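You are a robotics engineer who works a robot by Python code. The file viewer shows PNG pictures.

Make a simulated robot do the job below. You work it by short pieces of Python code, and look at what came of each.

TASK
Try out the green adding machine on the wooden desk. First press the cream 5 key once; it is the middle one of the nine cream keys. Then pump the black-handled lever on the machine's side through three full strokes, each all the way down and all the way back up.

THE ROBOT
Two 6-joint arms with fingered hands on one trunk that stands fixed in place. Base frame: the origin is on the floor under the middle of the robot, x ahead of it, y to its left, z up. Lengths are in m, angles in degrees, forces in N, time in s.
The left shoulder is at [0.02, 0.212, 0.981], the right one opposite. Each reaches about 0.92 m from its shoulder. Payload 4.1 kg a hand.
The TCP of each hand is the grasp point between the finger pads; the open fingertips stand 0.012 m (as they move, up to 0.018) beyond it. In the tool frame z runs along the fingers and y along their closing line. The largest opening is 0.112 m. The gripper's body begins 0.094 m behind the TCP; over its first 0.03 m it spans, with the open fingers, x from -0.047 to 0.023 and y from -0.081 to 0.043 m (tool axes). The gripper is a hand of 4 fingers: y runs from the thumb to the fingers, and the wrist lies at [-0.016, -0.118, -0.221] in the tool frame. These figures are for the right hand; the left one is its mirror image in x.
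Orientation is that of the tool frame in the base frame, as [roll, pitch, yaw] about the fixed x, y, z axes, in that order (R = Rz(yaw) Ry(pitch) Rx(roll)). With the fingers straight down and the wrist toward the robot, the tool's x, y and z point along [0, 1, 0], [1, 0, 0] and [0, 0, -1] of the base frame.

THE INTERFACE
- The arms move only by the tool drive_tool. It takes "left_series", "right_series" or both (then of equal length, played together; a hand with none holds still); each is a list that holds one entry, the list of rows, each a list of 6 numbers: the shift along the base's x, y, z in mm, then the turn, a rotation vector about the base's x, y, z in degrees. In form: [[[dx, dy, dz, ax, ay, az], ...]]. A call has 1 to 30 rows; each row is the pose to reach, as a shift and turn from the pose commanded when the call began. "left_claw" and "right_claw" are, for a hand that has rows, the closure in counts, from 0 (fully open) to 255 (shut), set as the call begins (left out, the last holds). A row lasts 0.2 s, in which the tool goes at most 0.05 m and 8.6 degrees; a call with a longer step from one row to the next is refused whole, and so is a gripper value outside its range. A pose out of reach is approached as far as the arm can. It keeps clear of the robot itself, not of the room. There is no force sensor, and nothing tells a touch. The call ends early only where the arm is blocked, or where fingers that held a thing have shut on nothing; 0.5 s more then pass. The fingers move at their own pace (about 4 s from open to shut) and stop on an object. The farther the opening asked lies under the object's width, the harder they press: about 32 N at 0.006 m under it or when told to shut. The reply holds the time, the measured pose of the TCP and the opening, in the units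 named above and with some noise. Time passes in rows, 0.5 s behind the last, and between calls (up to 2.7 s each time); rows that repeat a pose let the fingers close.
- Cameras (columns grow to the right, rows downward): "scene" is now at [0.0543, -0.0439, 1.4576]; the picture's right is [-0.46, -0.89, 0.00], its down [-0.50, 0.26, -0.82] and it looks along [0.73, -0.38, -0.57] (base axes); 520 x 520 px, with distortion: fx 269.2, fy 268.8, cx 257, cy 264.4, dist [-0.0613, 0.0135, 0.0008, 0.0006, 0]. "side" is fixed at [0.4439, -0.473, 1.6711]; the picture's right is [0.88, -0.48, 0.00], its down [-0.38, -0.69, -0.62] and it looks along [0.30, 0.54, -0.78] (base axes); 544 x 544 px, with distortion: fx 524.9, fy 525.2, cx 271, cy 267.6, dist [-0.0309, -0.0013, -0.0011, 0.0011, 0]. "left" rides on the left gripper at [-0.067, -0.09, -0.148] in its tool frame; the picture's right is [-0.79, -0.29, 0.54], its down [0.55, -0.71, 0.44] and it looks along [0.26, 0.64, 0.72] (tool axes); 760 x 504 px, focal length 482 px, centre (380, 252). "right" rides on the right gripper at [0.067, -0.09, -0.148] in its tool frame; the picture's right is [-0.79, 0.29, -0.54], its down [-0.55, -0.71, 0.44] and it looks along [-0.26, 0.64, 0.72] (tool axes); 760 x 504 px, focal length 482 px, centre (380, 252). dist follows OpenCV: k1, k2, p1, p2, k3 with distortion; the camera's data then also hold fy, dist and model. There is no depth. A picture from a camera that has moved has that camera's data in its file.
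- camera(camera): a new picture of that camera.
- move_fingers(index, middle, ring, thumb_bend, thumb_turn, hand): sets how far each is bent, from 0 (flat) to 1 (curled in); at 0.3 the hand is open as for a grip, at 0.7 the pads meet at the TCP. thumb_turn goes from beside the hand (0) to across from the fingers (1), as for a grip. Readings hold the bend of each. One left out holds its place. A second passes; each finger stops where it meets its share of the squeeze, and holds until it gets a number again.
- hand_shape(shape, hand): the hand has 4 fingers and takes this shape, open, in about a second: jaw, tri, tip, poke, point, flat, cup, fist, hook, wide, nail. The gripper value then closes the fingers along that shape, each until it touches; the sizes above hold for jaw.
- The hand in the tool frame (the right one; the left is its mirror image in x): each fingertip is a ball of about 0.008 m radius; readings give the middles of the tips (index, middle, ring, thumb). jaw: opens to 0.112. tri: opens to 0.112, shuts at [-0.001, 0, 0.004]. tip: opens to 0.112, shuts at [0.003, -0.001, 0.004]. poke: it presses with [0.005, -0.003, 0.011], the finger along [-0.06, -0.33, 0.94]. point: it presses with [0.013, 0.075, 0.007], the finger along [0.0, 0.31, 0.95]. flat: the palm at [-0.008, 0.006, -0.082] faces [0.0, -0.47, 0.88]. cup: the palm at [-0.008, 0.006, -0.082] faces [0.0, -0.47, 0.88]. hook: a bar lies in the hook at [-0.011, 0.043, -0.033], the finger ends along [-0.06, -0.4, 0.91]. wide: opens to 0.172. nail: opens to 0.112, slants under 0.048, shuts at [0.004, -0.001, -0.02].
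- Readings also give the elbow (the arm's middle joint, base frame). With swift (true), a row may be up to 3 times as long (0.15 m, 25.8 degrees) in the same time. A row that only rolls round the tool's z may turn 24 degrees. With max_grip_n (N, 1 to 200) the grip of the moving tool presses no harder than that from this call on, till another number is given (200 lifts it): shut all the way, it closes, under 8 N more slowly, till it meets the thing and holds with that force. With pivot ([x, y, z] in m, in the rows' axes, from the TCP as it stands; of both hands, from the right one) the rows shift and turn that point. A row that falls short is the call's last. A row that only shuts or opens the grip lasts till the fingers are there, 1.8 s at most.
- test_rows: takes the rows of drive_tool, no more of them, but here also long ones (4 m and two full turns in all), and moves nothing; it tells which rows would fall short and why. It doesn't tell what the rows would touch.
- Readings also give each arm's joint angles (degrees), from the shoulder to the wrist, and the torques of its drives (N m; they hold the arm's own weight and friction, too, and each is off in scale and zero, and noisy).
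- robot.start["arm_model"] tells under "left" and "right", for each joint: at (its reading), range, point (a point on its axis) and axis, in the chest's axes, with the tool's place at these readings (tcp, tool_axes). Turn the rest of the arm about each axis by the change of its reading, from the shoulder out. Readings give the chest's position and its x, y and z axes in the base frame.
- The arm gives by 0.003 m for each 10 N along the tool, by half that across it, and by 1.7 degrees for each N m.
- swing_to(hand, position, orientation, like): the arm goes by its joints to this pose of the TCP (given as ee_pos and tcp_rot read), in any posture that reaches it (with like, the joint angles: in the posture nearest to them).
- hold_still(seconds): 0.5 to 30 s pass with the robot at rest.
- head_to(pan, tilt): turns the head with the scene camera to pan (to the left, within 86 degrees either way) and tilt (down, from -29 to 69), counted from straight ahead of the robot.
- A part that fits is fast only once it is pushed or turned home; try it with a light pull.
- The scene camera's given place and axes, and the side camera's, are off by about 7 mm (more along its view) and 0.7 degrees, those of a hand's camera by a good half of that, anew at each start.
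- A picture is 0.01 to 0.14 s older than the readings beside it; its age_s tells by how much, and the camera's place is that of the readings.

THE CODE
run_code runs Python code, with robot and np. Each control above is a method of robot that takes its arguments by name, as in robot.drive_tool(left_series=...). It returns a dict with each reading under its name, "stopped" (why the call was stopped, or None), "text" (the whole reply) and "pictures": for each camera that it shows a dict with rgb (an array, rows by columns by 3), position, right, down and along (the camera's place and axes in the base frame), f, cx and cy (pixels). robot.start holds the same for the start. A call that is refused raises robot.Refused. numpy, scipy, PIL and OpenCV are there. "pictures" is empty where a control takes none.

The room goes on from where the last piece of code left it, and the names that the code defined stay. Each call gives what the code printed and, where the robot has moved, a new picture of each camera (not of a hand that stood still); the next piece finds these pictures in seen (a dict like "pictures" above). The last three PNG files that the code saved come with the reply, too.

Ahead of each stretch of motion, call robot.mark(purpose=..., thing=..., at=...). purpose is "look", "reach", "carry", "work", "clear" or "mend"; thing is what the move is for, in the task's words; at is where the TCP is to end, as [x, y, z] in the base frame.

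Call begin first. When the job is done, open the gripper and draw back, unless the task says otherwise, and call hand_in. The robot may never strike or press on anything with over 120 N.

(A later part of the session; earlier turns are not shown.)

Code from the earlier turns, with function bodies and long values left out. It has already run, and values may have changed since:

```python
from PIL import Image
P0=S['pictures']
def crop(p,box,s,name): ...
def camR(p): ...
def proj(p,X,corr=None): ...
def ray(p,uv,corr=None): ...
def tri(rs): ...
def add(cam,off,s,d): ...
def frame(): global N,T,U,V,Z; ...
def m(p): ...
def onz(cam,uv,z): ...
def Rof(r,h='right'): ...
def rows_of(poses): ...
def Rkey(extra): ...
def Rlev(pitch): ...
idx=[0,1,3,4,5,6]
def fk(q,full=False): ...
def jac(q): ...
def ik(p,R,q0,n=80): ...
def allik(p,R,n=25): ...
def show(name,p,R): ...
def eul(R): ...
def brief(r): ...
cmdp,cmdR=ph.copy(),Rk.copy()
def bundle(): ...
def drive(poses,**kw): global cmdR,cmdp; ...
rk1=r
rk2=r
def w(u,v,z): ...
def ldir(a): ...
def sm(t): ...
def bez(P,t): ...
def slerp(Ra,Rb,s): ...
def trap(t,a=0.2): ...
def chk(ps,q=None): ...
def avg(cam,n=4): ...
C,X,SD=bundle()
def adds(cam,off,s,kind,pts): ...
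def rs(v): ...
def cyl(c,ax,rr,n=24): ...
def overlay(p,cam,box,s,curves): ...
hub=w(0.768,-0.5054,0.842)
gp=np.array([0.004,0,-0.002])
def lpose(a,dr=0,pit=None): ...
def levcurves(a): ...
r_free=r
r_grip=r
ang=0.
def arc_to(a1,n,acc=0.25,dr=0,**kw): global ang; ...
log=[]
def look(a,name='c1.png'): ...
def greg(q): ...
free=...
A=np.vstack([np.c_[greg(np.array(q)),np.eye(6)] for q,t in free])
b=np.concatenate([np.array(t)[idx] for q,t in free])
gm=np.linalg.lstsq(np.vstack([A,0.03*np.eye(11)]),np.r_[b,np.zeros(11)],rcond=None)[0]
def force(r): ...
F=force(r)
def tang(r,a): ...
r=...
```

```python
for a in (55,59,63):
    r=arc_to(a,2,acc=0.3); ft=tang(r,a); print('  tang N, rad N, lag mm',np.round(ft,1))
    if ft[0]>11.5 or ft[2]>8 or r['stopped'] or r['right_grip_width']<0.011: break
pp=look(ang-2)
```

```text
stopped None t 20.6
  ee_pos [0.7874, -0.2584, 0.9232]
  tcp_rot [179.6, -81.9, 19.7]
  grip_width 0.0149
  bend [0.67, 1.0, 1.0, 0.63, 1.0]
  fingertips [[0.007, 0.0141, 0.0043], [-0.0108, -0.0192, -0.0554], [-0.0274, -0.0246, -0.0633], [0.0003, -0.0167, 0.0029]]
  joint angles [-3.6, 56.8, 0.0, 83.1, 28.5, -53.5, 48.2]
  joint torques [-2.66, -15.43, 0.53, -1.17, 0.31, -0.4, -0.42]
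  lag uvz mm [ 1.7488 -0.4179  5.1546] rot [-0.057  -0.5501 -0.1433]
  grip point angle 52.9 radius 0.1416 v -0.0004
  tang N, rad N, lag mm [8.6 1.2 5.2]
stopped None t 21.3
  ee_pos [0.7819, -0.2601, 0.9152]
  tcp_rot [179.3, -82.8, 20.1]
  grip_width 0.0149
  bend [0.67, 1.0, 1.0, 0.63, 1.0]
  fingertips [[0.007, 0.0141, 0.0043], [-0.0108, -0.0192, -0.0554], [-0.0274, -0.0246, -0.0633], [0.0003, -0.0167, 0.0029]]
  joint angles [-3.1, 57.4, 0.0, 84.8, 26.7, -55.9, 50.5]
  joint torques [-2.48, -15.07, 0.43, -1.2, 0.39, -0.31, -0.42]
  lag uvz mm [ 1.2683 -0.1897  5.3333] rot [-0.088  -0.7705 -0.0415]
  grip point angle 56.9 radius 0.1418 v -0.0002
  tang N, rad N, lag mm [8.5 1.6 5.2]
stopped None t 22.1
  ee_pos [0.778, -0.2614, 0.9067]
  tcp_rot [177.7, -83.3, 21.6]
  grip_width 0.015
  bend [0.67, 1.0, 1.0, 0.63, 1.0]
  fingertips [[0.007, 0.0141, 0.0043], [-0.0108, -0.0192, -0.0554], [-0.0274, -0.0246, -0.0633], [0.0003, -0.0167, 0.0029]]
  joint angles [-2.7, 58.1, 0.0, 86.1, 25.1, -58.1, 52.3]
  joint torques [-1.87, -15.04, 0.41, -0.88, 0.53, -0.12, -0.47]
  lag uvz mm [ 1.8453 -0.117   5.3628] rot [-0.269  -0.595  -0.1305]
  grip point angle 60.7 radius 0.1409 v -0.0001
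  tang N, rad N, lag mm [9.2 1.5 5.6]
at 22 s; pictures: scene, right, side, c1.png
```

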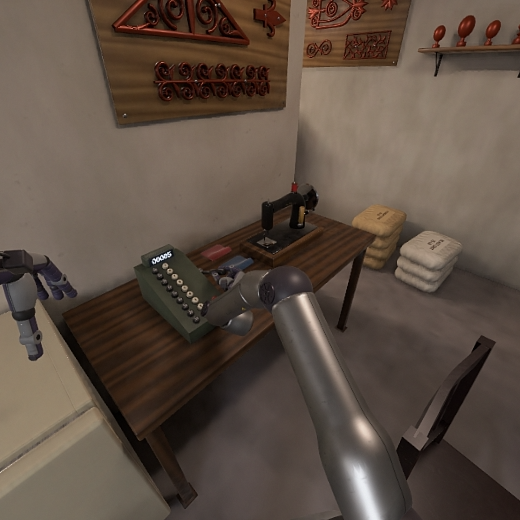

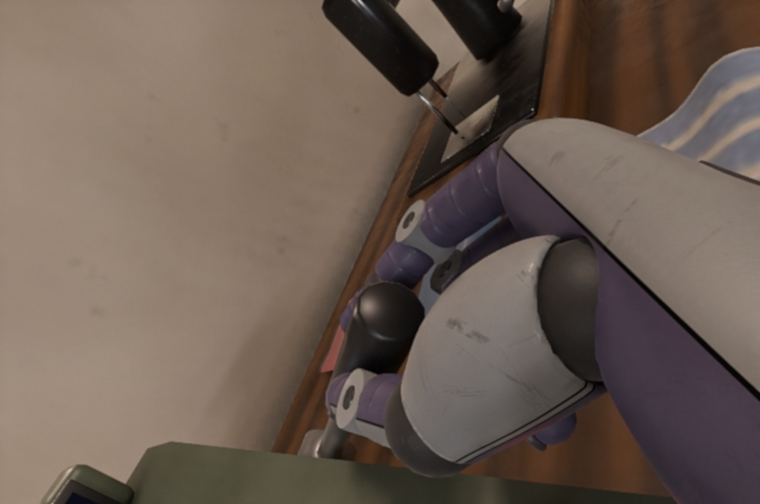

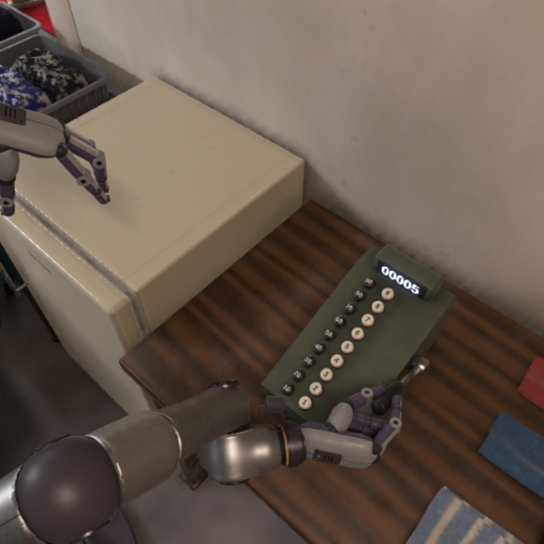

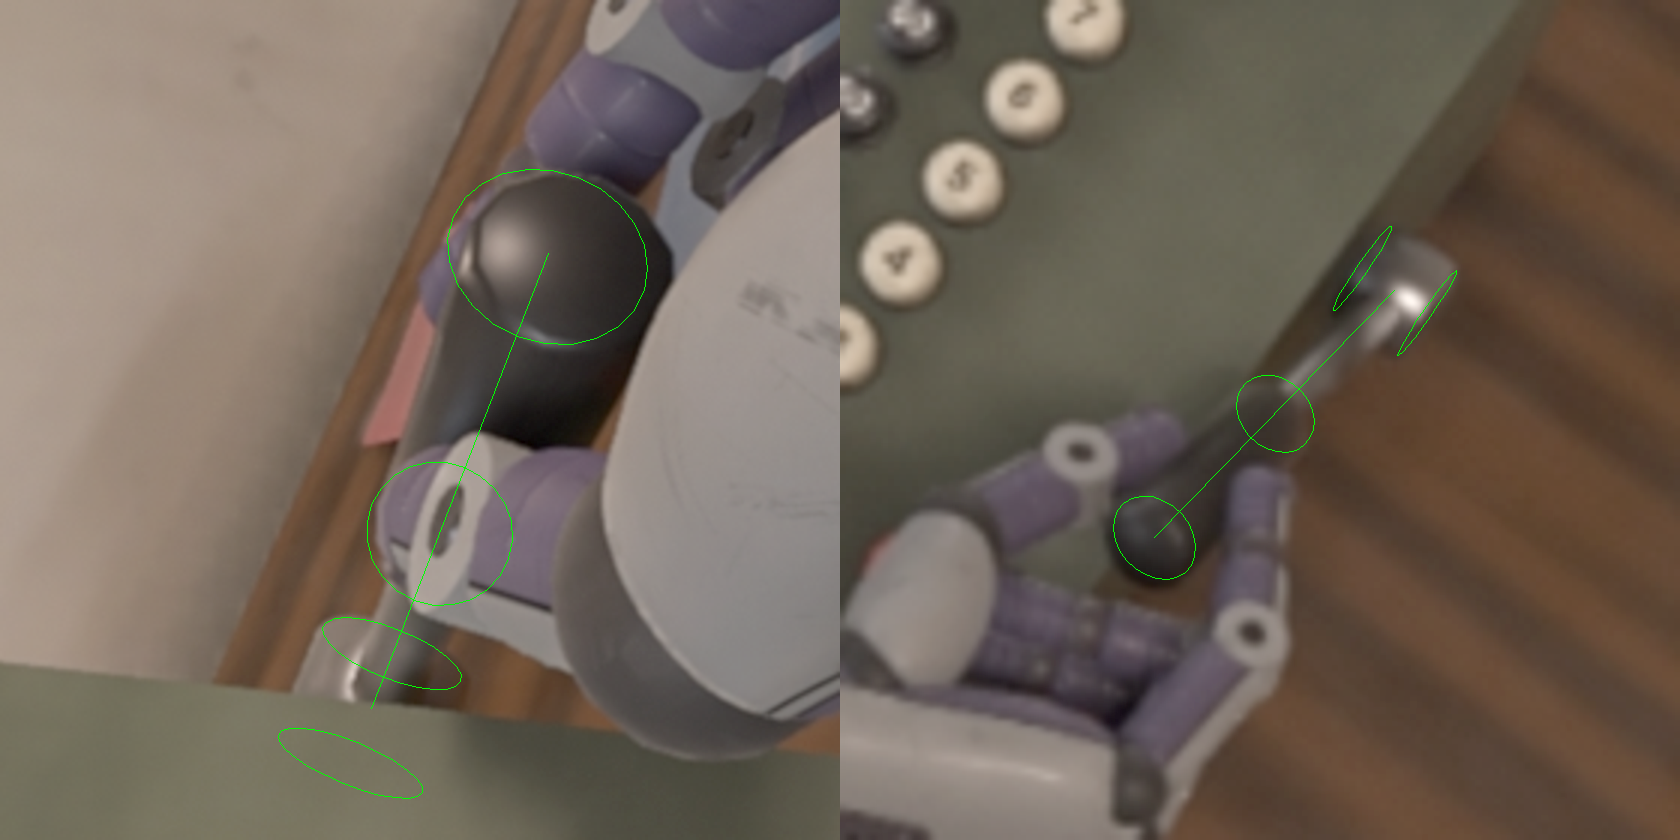

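```python
for a in (66.5,70,73):
    r=arc_to(a,2,acc=0.3); ft=tang(r,a); print('  tang N, rad N, lag mm',np.round(ft,1))
    if ft[0]>12 or ft[2]>8 or r['stopped'] or r['right_grip_width']<0.011: break
pp=look(ang-2)
```

```text
stopped None t 22.8
  ee_pos [0.7739, -0.2631, 0.8996]
  tcp_rot [179.3, -83.9, 19.9]
  grip_width 0.015
  bend [0.67, 1.0, 1.0, 0.63, 1.0]
  fingertips [[0.007, 0.0141, 0.0043], [-0.0108, -0.0192, -0.0554], [-0.0274, -0.0246, -0.0633], [0.0003, -0.0167, 0.0029]]
  joint angles [-2.3, 58.8, 0.0, 87.0, 24.2, -59.8, 53.9]
  joint torques [-3.16, -13.85, 0.48, -0.24, 0.41, 0.26, -0.5]
  lag uvz mm [ 1.0169 -0.355   5.981 ] rot [-0.0756 -0.5953 -0.2432]
  grip point angle 64.1 radius 0.1416 v -0.0003
  tang N, rad N, lag mm [9.8 1.3 5.9]
stopped None t 23.5
  ee_pos [0.7712, -0.2643, 0.8925]
  tcp_rot [-179.4, -84.5, 18.6]
  grip_width 0.0151
  bend [0.67, 1.0, 1.0, 0.63, 1.0]
  fingertips [[0.0072, 0.0123, 0.0044], [-0.0108, -0.0192, -0.0554], [-0.0274, -0.0246, -0.0633], [0.0003, -0.0167, 0.0029]]
  joint angles [-1.9, 59.7, 0.0, 87.6, 23.2, -61.4, 55.3]
  joint torques [-2.53, -13.55, 0.57, -1.1, 0.4, 0.52, -0.61]
  lag uvz mm [ 1.1964 -0.5876  6.8071] rot [ 0.0562 -0.6004 -0.2507]
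  grip point angle 67.3 radius 0.1414 v -0.0006
  tang N, rad N, lag mm [9.5 5.7 6.8]
stopped None t 24.3
  ee_pos [0.7697, -0.264, 0.889]
  tcp_rot [177.2, -85.4, 22.1]
  grip_width 0.0149
  bend [0.67, 1.0, 1.0, 0.63, 1.0]
  fingertips [[0.0065, 0.0128, 0.0042], [-0.0108, -0.0192, -0.0554], [-0.0274, -0.0246, -0.0633], [0.0003, -0.0167, 0.0029]]
  joint angles [-1.5, 60.4, 0.0, 87.9, 22.0, -62.9, 56.6]
  joint torques [-0.77, -9.88, 0.49, 1.55, 1.29, 1.56, -0.72]
  lag uvz mm [ 2.1703  0.1947 10.2438] rot [-0.2257 -0.9952 -0.1366]
  grip point angle 68.8 radius 0.1414 v 0.0002
  tang N, rad N, lag mm [15.6  3.8 10.4]
at 24 s; pictures: scene, right, side, c1.png
```

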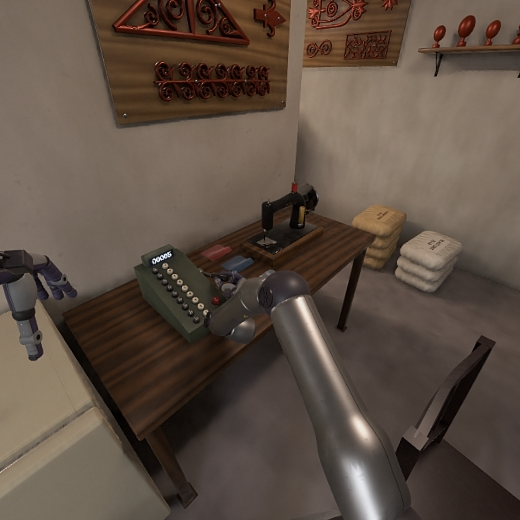

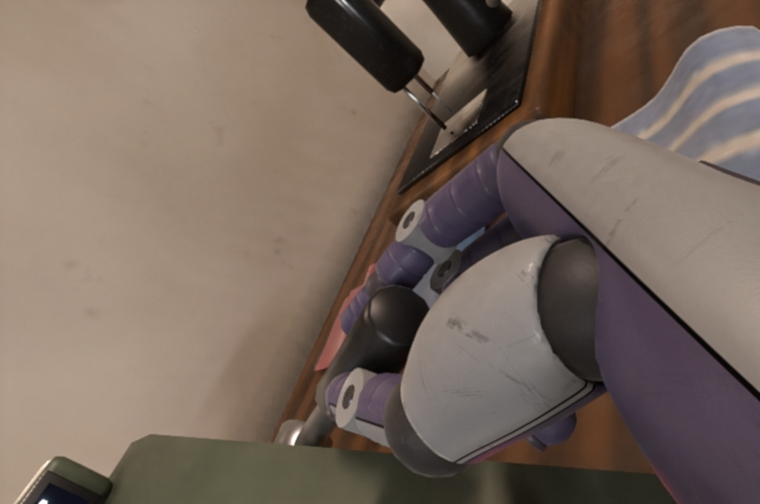

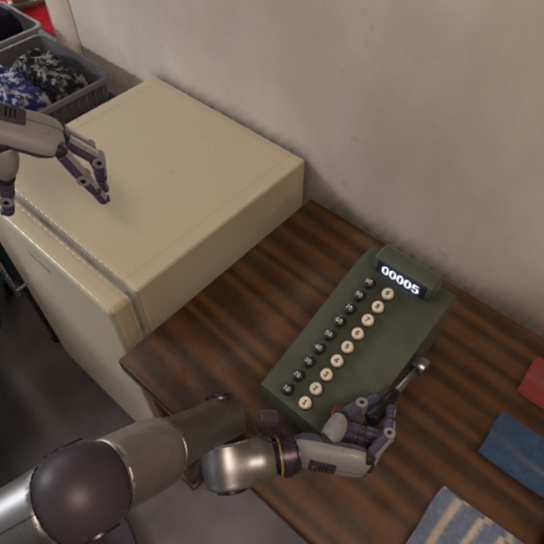

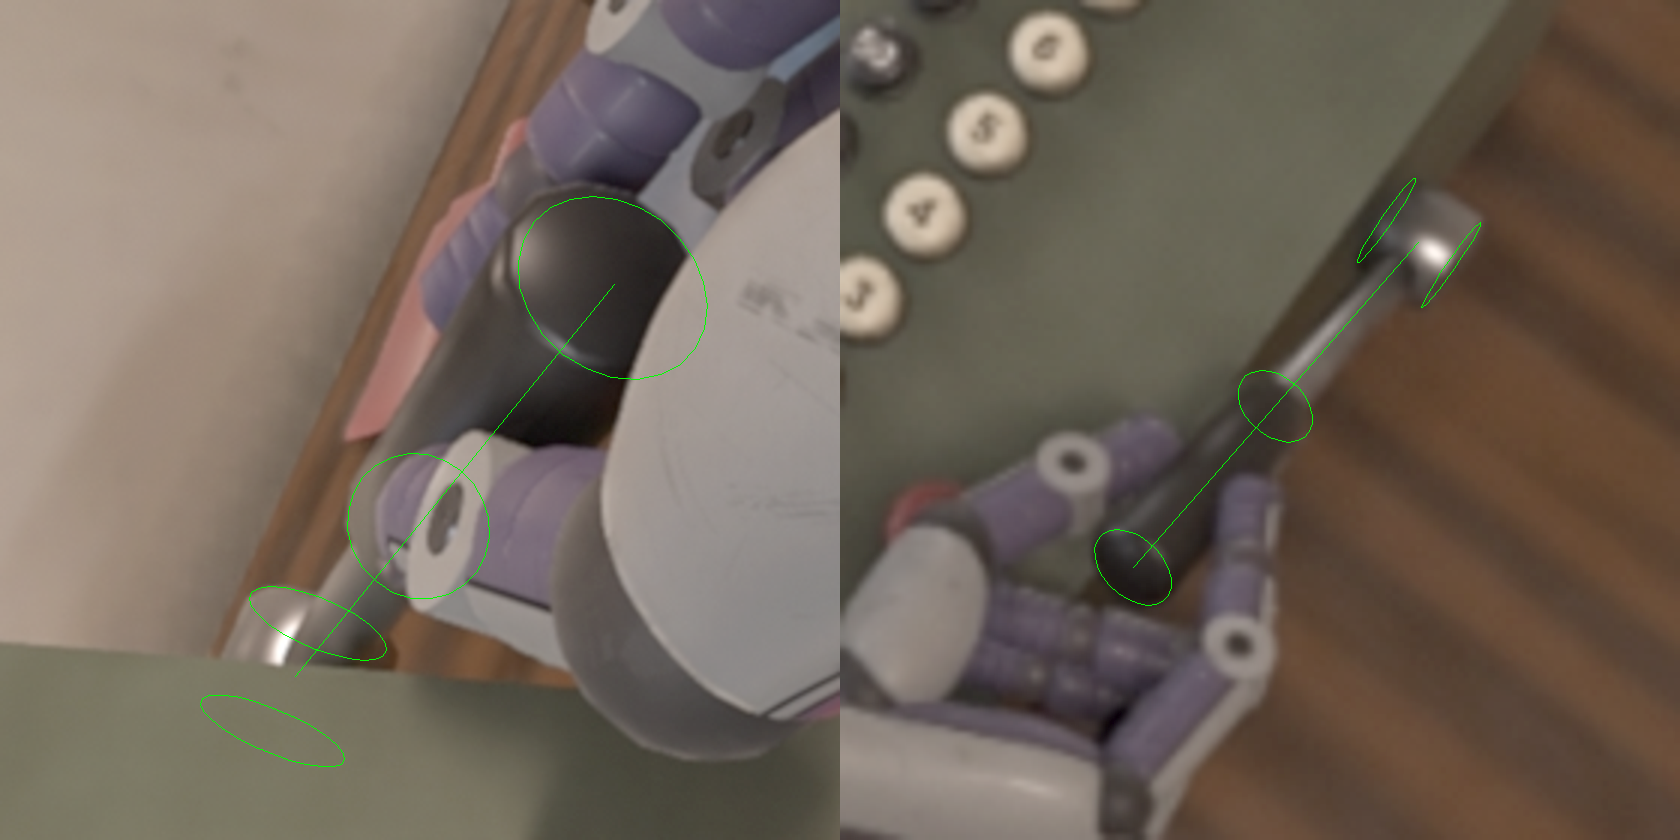

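```python
pbot1=pp
r=arc_to(-1,14); print(np.round(tang(r,0),1))
pp=look(0)
```

```text
stopped None t 27.6
  ee_pos [0.8951, -0.2195, 0.9787]
  tcp_rot [-179.2, -72.2, 18.9]
  grip_width 0.012
  bend [0.72, 1.0, 1.0, 0.65, 1.0]
  fingertips [[0.0063, 0.0037, 0.001], [-0.0108, -0.0192, -0.0554], [-0.0274, -0.0246, -0.0633], [0.0008, -0.0072, -0.0009]]
  joint angles [-4.3, 68.5, 0.0, 29.5, 90.2, -26.3, -26.6]
  joint torques [-6.64, -21.3, 0.5, -5.15, -0.32, -0.22, -0.23]
  lag uvz mm [-0.1594  0.4046  1.1436] rot [ 0.2449 -0.2012  0.2137]
  grip point angle -0.9 radius 0.1411 v 0.0004
[-0.2  2.7 -0.2]
at 28 s; pictures: scene, right, side, c1.png
```

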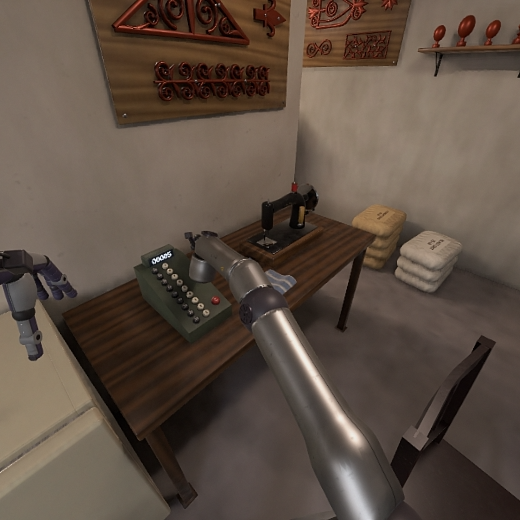

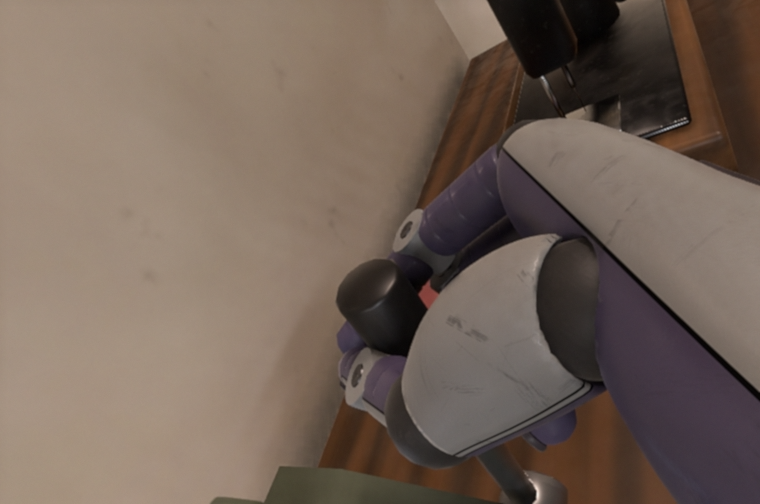

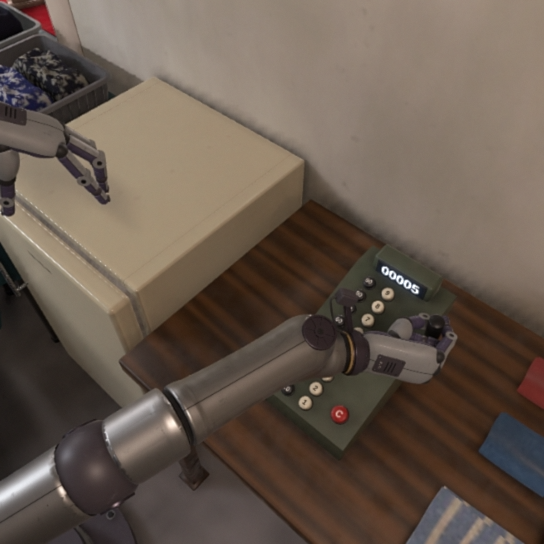

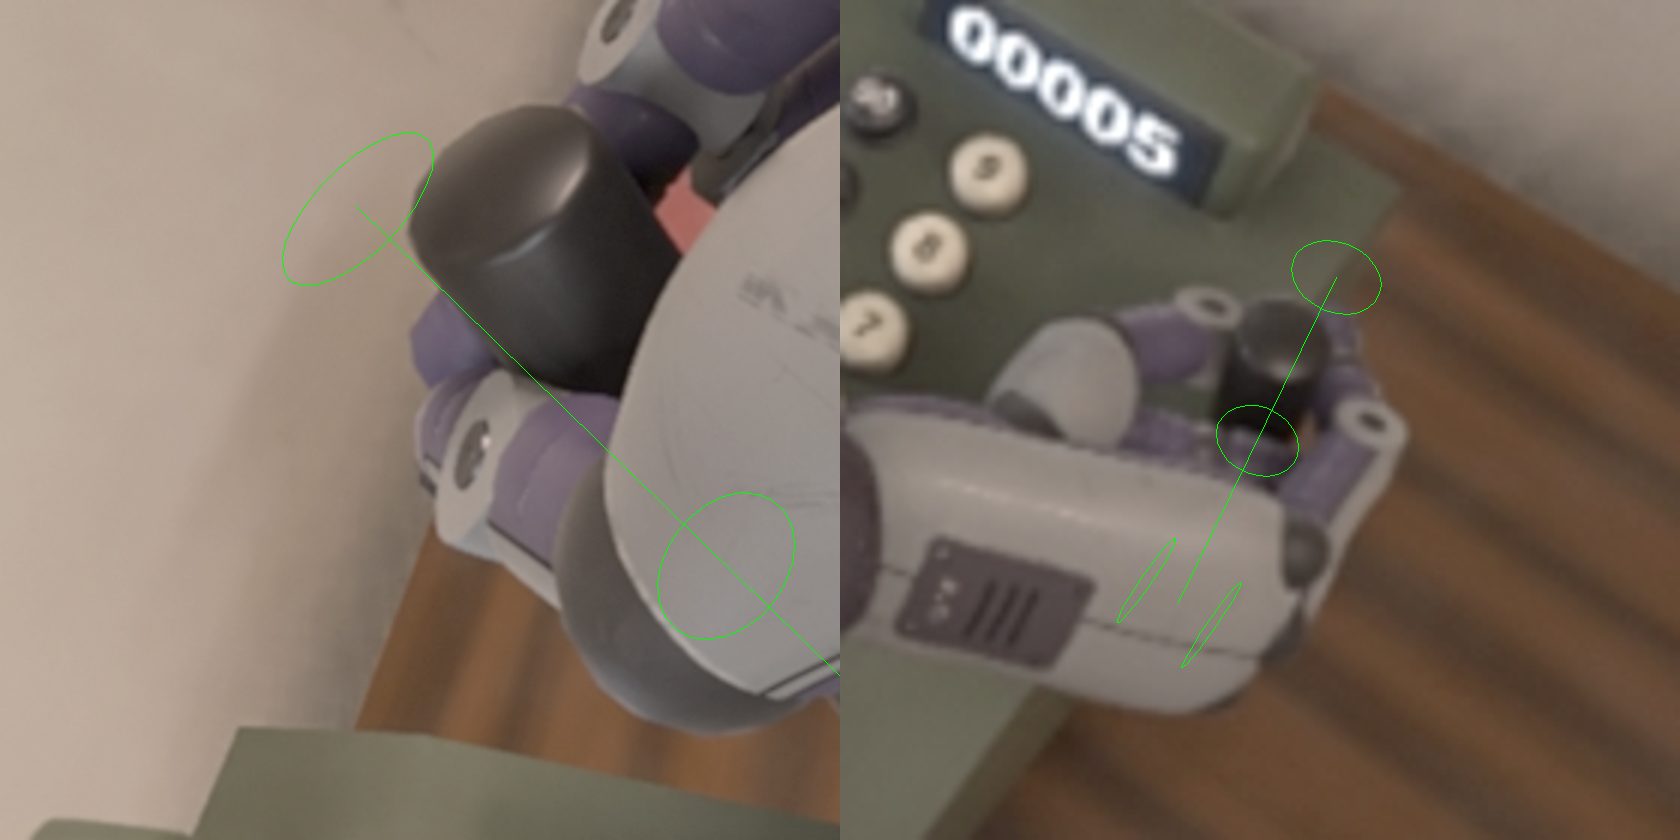

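```python
def levang(p,cam,uv):
    aa=np.arange(-5,80,0.1); e=np.linalg.norm(proj(p,np.array([hub+0.171*ldir(a) for a in aa]),C[cam])-uv,axis=1); return round(aa[e.argmin()],1),round(e.min(),1)
c=proj(pp[1],hub+0.1*ldir(0),C['side'])[0].astype(int)
print(levang(pp[0],'right',np.array([503,185])/3+(200,224)),levang(pp[1],'side',np.array([444,338])/6+c-70))
for a in (-5,-7,-8,-9,-10):
    for pit in (18,15):
        q,e=ik(*lpose(a,pit=pit),np.array(r['right_joint angles']),200); print(a,pit,np.round(q),round(e,5))
```

```text
(np.float64(7.1), np.float64(2.8)) (np.float64(7.9), np.float64(0.5))
-5 18 [ -3.  73.   0.  20. 100. -26. -38.] 0.0
-5 15 [ -4.  72.   0.  23.  90. -25. -26.] 0.0
-7 18 [ -3.  75.   0.  15. 105. -26. -44.] 1e-05
-7 15 [ -4.  75.   0.  18.  96. -25. -32.] 0.0
-8 18 [ -3.  77.   0.  12. 109. -27. -48.] 1e-05
-8 15 [ -3.  76.   0.  16.  99. -25. -36.] 1e-05
-9 18 [ -2.  79.   0.   6. 115. -27. -54.] 1e-05
-9 15 [ -3.  77.   0.  12. 103. -25. -40.] 1e-05
-10 18 [ -2.  82.   0.   2. 119. -28. -59.] 0.00841
-10 15 [ -3.  80.   0.   8. 108. -25. -46.] 1e-05
at 28 s; pictures: none, as the robot has not moved
```

```python
robot.mark(purpose='work',thing='black-handled lever',at=list(map(float,lpose(0)[0])))
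r=drive([lpose(-0.5),lpose(-0.2),lpose(0)],right_claw=188); ang=0.
pp=look(0)
```

```text
stopped None t 28.6
  ee_pos [0.8928, -0.2192, 0.9772]
  tcp_rot [179.6, -72.1, 20.0]
  grip_width 0.0261
  bend [0.63, 0.98, 1.0, 0.59, 1.0]
  fingertips [[0.008, 0.0176, 0.0034], [-0.0108, -0.0191, -0.0488], [-0.0275, -0.0241, -0.0576], [0.0, -0.0193, 0.0021]]
  joint angles [-4.4, 68.0, 0.0, 31.1, 87.4, -26.5, -23.7]
  joint torques [-7.59, -22.91, 0.44, -5.87, -0.42, 0.09, -0.01]
  lag uvz mm [ 0.2151  1.4533 -0.3777] rot [-0.1228 -0.1006  0.1719]
at 29 s; pictures: scene, right, side, c1.png
```

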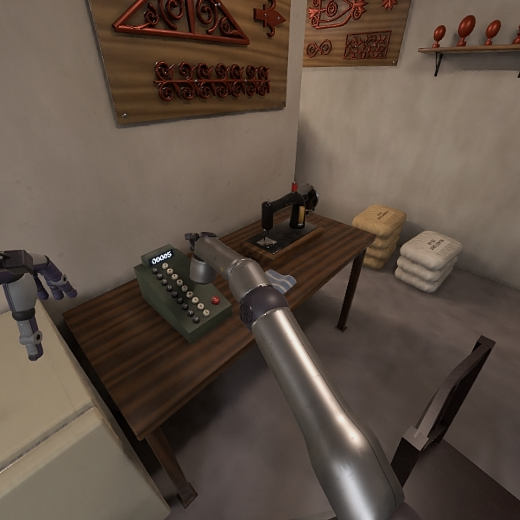

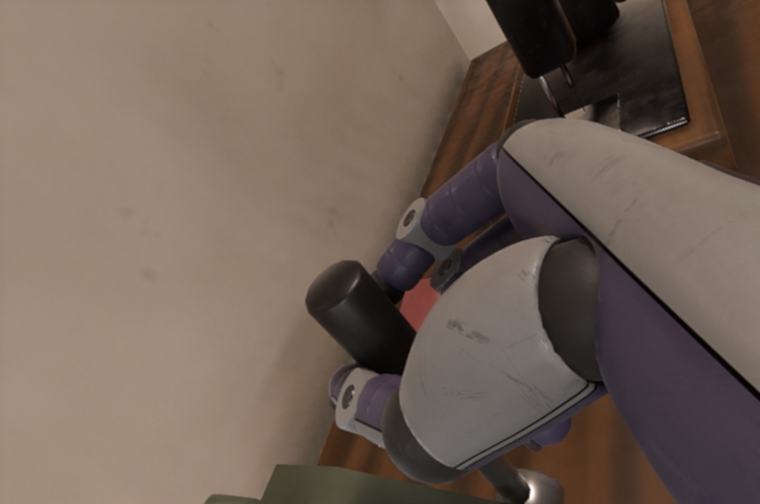

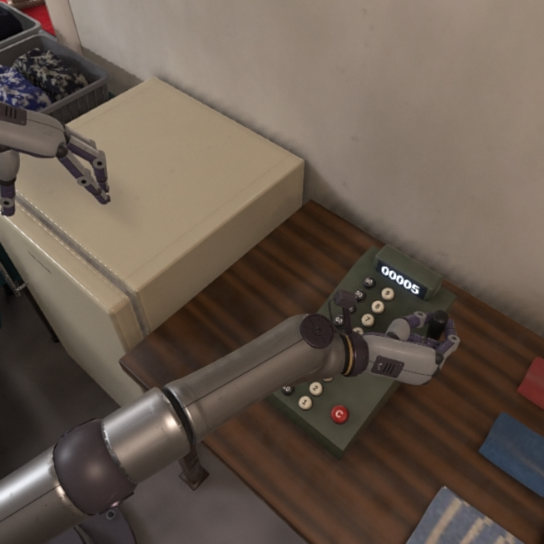

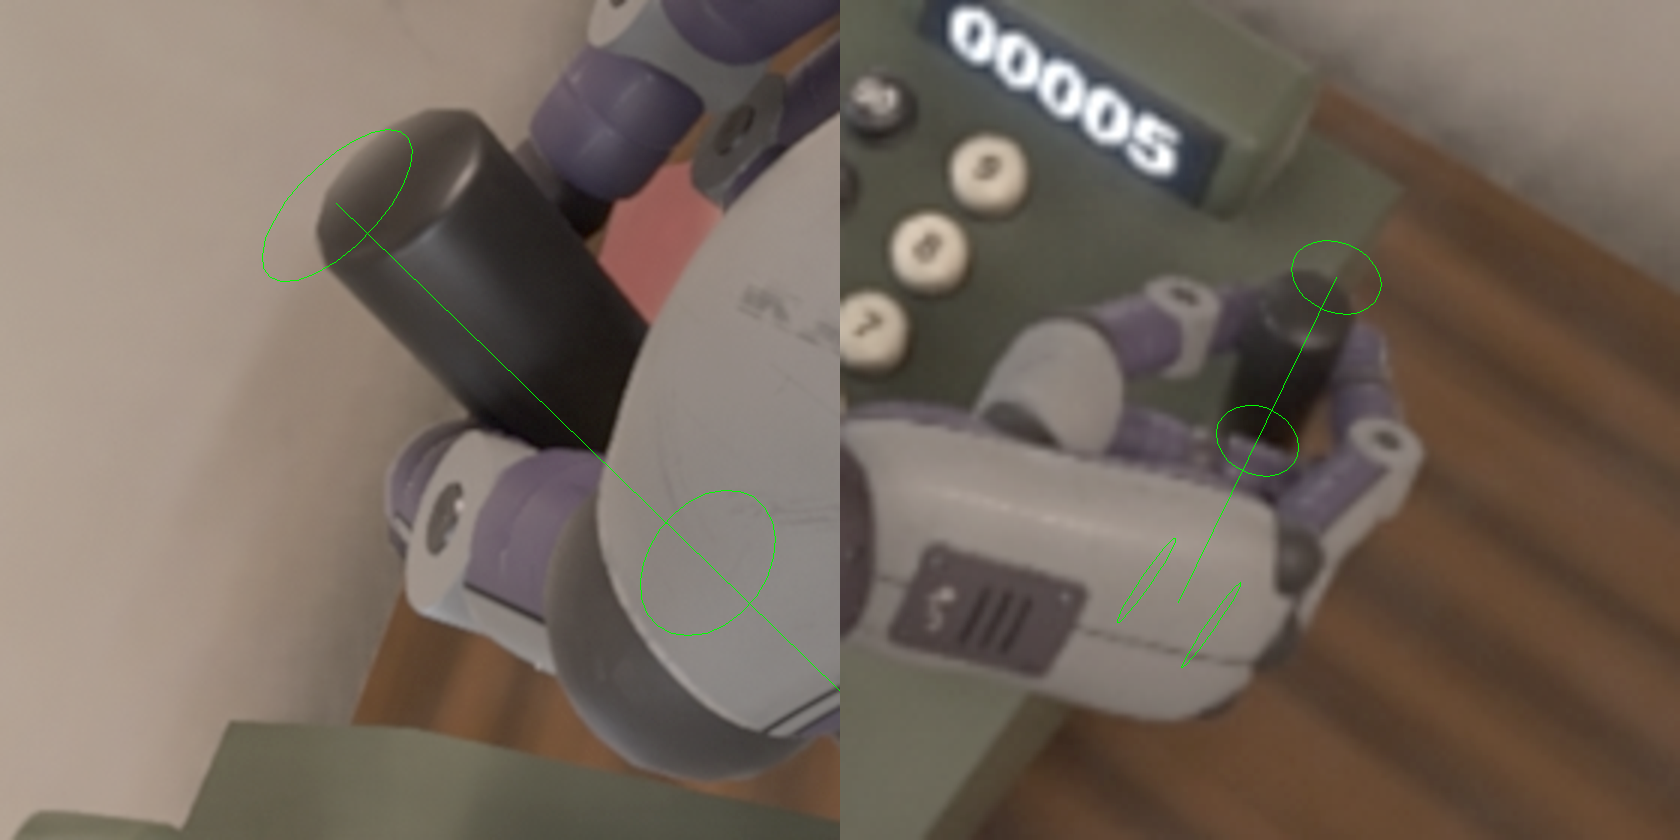

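```python
rr=robot.camera(camera='right'); print(rr['text'])
pp=look(0)
```

```text
taken
at 29 s; pictures: c1.png
```

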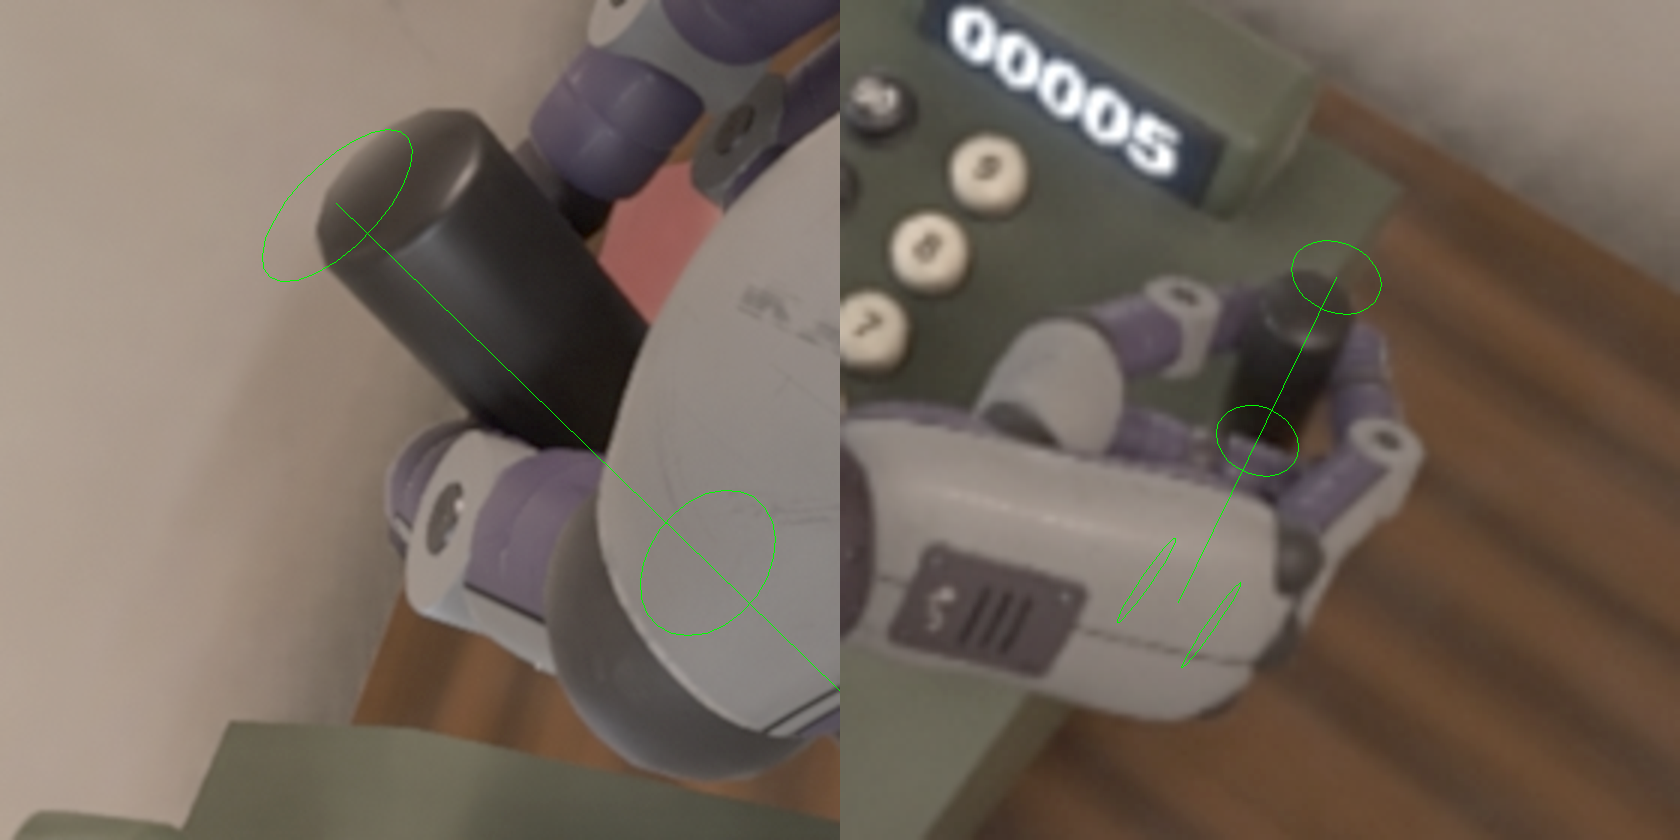

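```python
r=drive([lpose(0)],right_claw=178)
pp=look(0)
```

```text
stopped None t 29.3
  ee_pos [0.8929, -0.2197, 0.9783]
  tcp_rot [179.7, -72.2, 19.8]
  grip_width 0.0338
  bend [0.58, 0.91, 0.94, 0.57, 1.0]
  fingertips [[0.0081, 0.0241, 0.0049], [-0.0112, -0.017, -0.0352], [-0.0273, -0.0223, -0.046], [0.0003, -0.0256, 0.0031]]
  joint angles [-4.4, 67.9, 0.0, 31.4, 87.0, -26.6, -23.3]
  joint torques [-8.05, -22.56, 0.47, -6.41, -0.42, 0.12, -0.05]
  lag uvz mm [0.1429 0.9485 0.7223] rot [-0.0916 -0.2003  0.0669]
at 29 s; pictures: scene, right, side, c1.png
```

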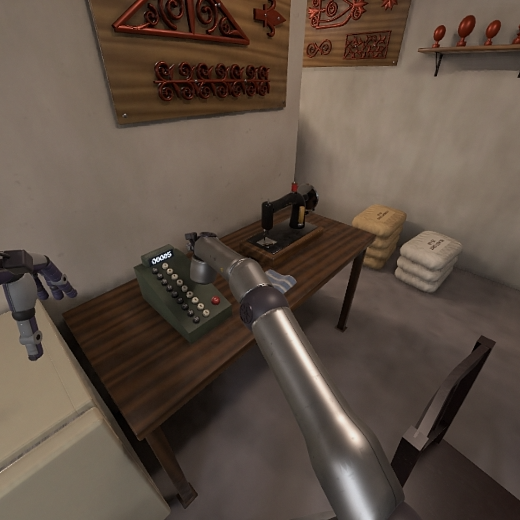

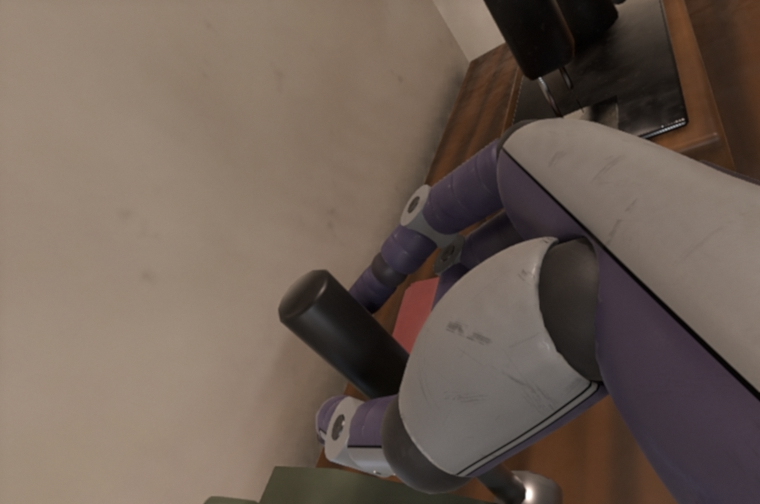

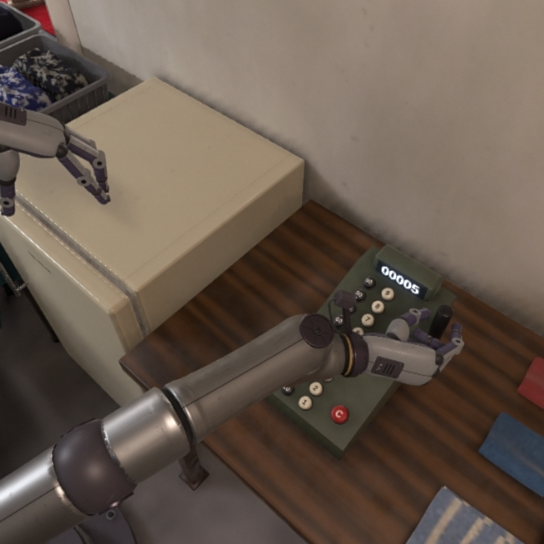

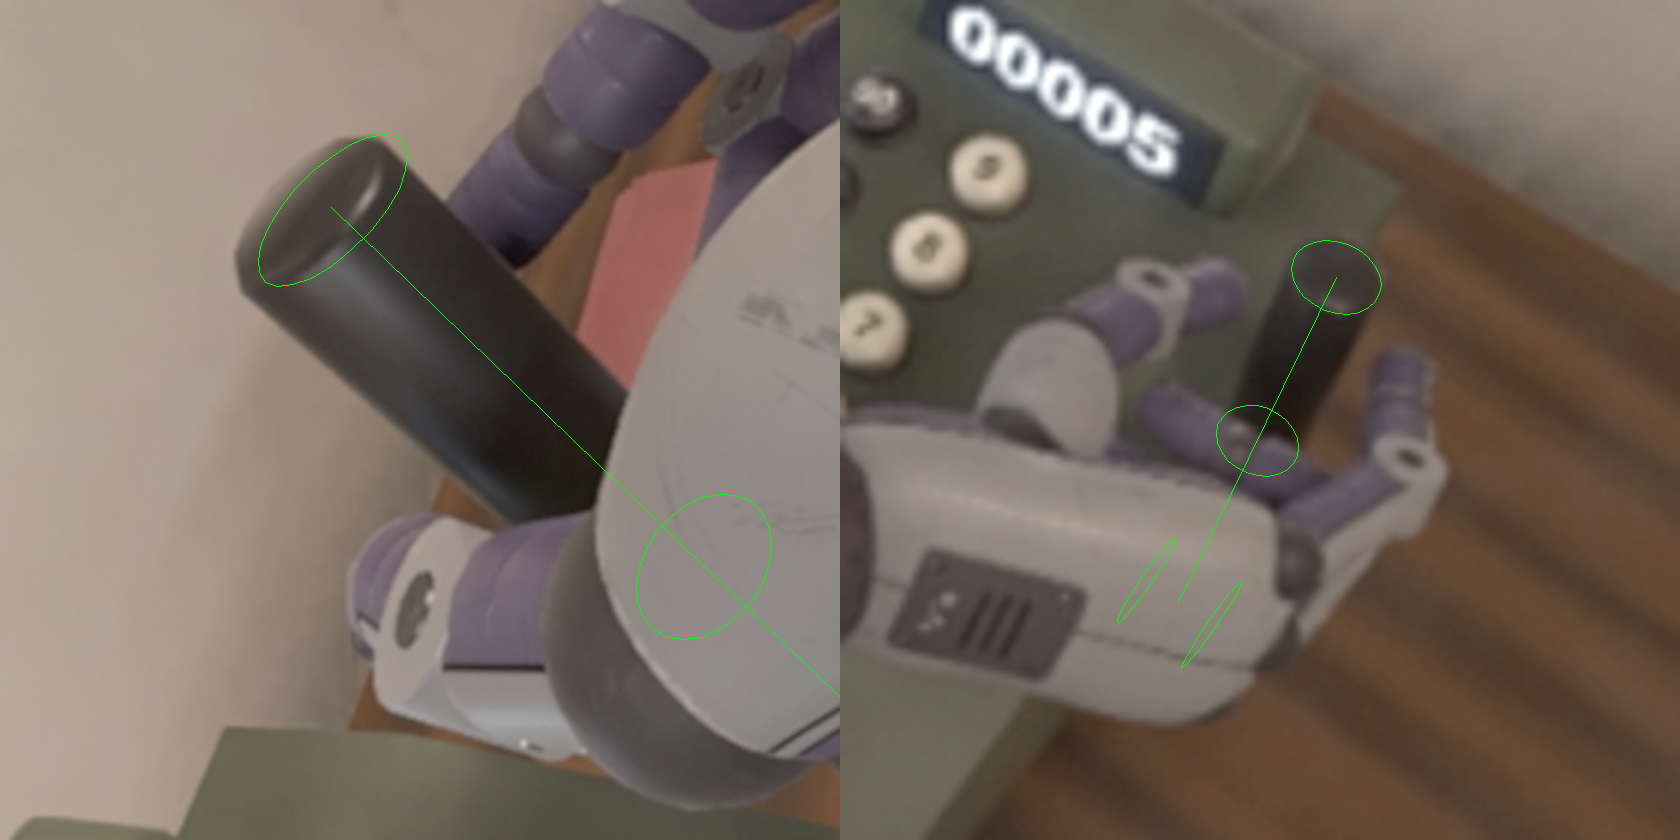

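```python
robot.mark(purpose='work',thing='black-handled lever',at=list(map(float,lpose(72.5)[0])))
r=drive([lpose(0)],right_claw=255)
assert 0.014<r['right_grip_width']<0.024
r=arc_to(72.5,14,acc=0.3); print(np.round(tang(r,70),1))
pp=look(70)
```

```text
stopped None t 30.8
  ee_pos [0.8932, -0.2198, 0.9775]
  tcp_rot [-179.8, -72.3, 19.4]
  grip_width 0.0152
  bend [0.64, 0.95, 0.98, 0.62, 1.0]
  fingertips [[0.0071, 0.0149, 0.0052], [-0.0109, -0.0194, -0.0422], [-0.0263, -0.0243, -0.0532], [0.0003, -0.0175, 0.0027]]
  joint angles [-4.3, 68.0, 0.0, 31.1, 87.7, -26.4, -23.9]
  joint torques [-8.54, -22.74, 0.45, -5.13, -0.29, 0.21, -0.25]
  lag uvz mm [ 0.3925  0.7543 -0.0777] rot [ 0.0612 -0.3     0.1428]
stopped None t 34.0
  ee_pos [0.7705, -0.2652, 0.8882]
  tcp_rot [173.2, -85.1, 26.1]
  grip_width 0.0138
  bend [0.67, 1.0, 1.0, 0.62, 1.0]
  fingertips [[0.0065, 0.0121, 0.0036], [-0.0119, -0.0214, -0.0536], [-0.0272, -0.024, -0.0633], [-0.0001, -0.0182, 0.0028]]
  joint angles [-1.5, 60.5, 0.0, 87.9, 21.9, -62.9, 56.3]
  joint torques [-2.92, -10.22, 0.54, 1.09, 0.67, 1.63, -0.72]
  lag uvz mm [ 2.169  -1.2031  8.2794] rot [-0.5803 -0.8087 -0.1189]
  grip point angle 69.0 radius 0.1407 v -0.0012
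[13.5  6.1  8.5]
at 34 s; pictures: scene, right, side, c1.png
```

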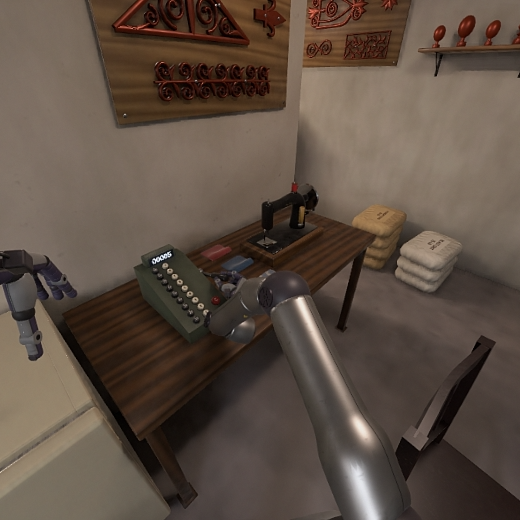

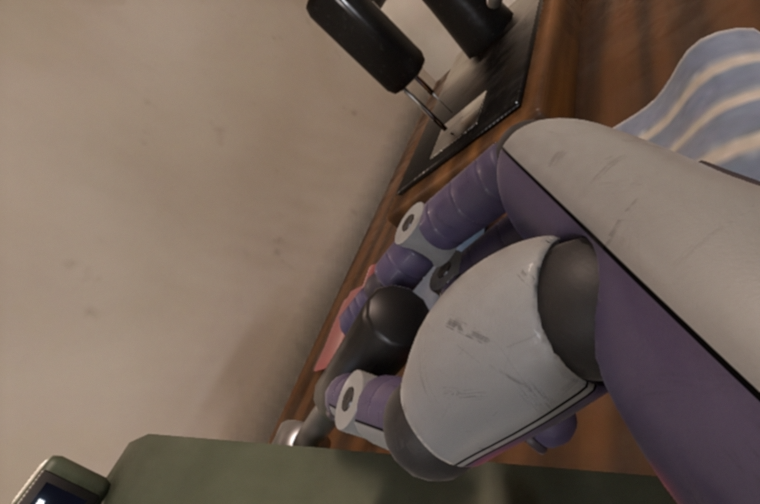

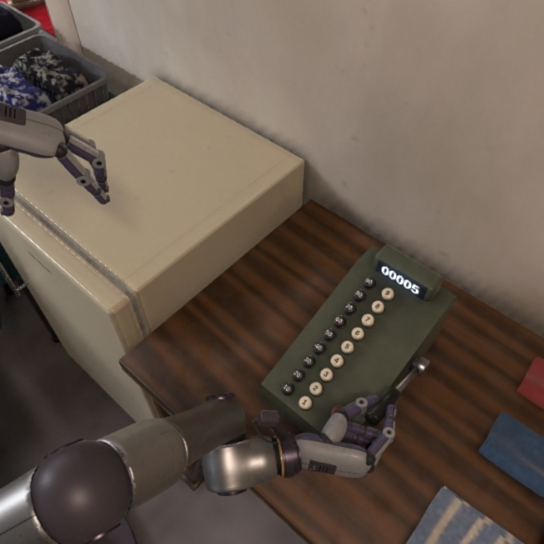

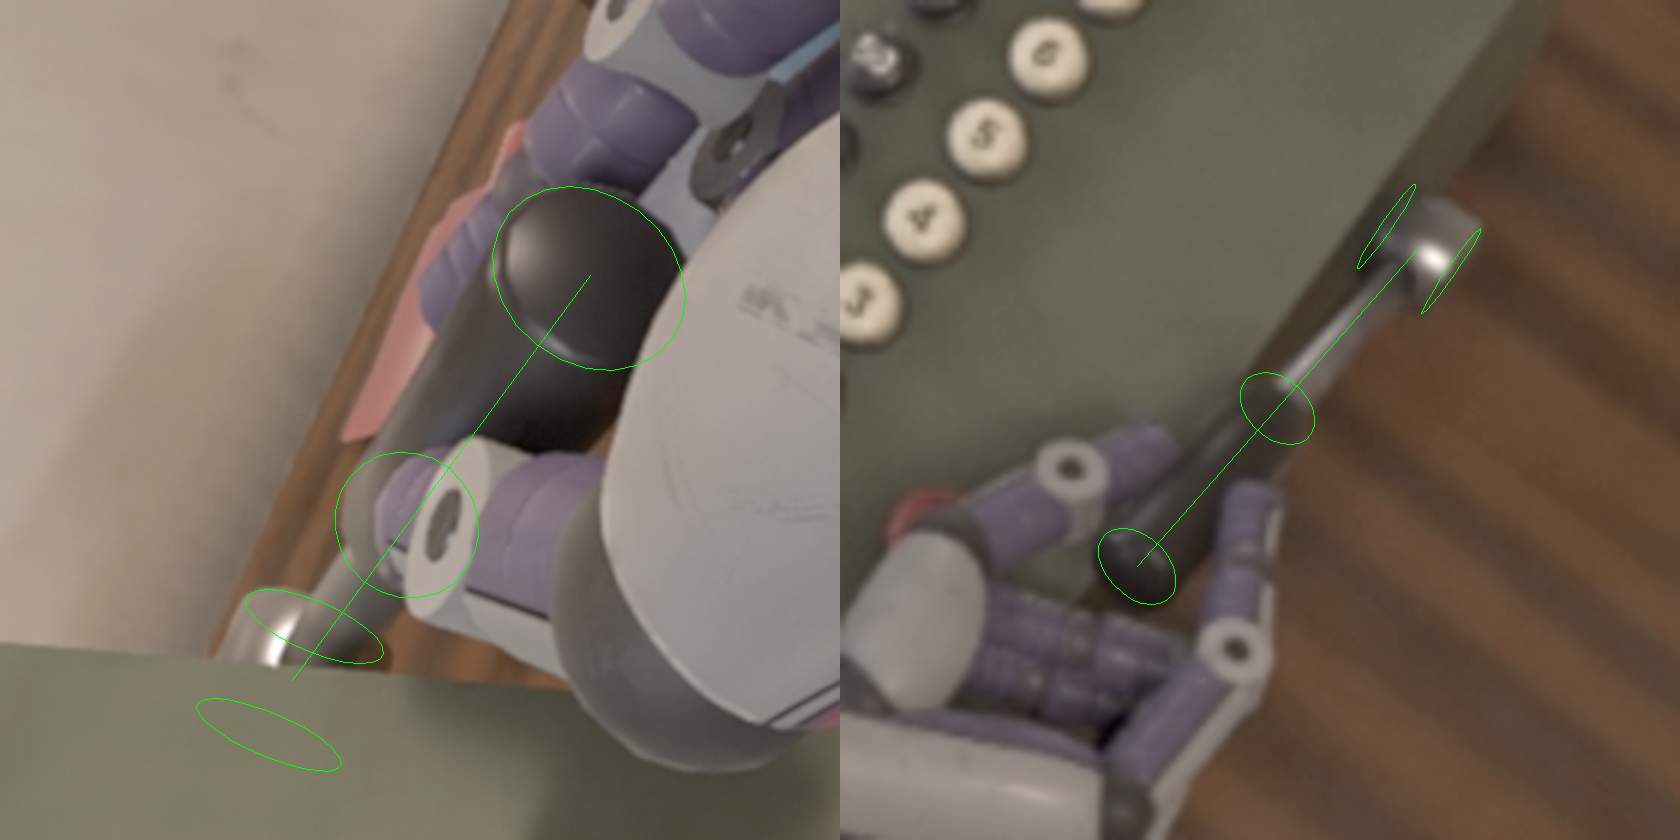

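```python
pbot2=pp
r=arc_to(0,14,acc=0.3)
pmid=look(0,'c2.png')
tipgap=r['right_fingertips'][0][1]-r['right_fingertips'][3][1]; print('tip gap',tipgap)
r=drive([lpose(0)],right_claw=178)
pp=look(0)
box=(365,250,470,385)
Image.fromarray(np.hstack([overlay(q,'side',box,5,[]) for q in (P0['side'],pbot2[1],pp[1])])).save('c3.png')
```

```text
stopped None t 37.3
  ee_pos [0.8927, -0.222, 0.9792]
  tcp_rot [-179.0, -71.9, 18.4]
  grip_width 0.0101
  bend [0.73, 1.0, 1.0, 0.65, 1.0]
  fingertips [[0.005, 0.0006, 0.0009], [-0.0111, -0.0196, -0.0543], [-0.0272, -0.024, -0.0633], [-0.0018, -0.0069, -0.0005]]
  joint angles [-4.3, 67.9, 0.0, 30.8, 89.0, -26.7, -25.1]
  joint torques [-7.86, -21.04, 0.48, -5.2, -0.18, -0.05, -0.22]
  lag uvz mm [-0.8115 -1.1537  1.6223] rot [ 0.3107  0.0972 -0.0968]
  grip point angle 0.3 radius 0.1416 v -0.0012
tip gap 0.0075
stopped None t 39.0
  ee_pos [0.8931, -0.2198, 0.9782]
  tcp_rot [-179.7, -72.0, 19.0]
  grip_width 0.0338
  bend [0.58, 0.91, 0.94, 0.58, 1.0]
  fingertips [[0.0087, 0.0246, 0.0049], [-0.0103, -0.0154, -0.0364], [-0.0266, -0.0209, -0.0444], [0.0008, -0.026, 0.0033]]
  joint angles [-4.4, 68.0, 0.0, 30.9, 88.2, -26.8, -24.4]
  joint torques [-8.03, -22.63, 0.49, -6.39, -0.38, 0.17, -0.04]
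  lag uvz mm [0.2982 0.7876 0.6223] rot [ 0.0927 -0.0004 -0.1623]
at 39 s; pictures: scene, right, side, c2.png, c1.png, c3.png
```

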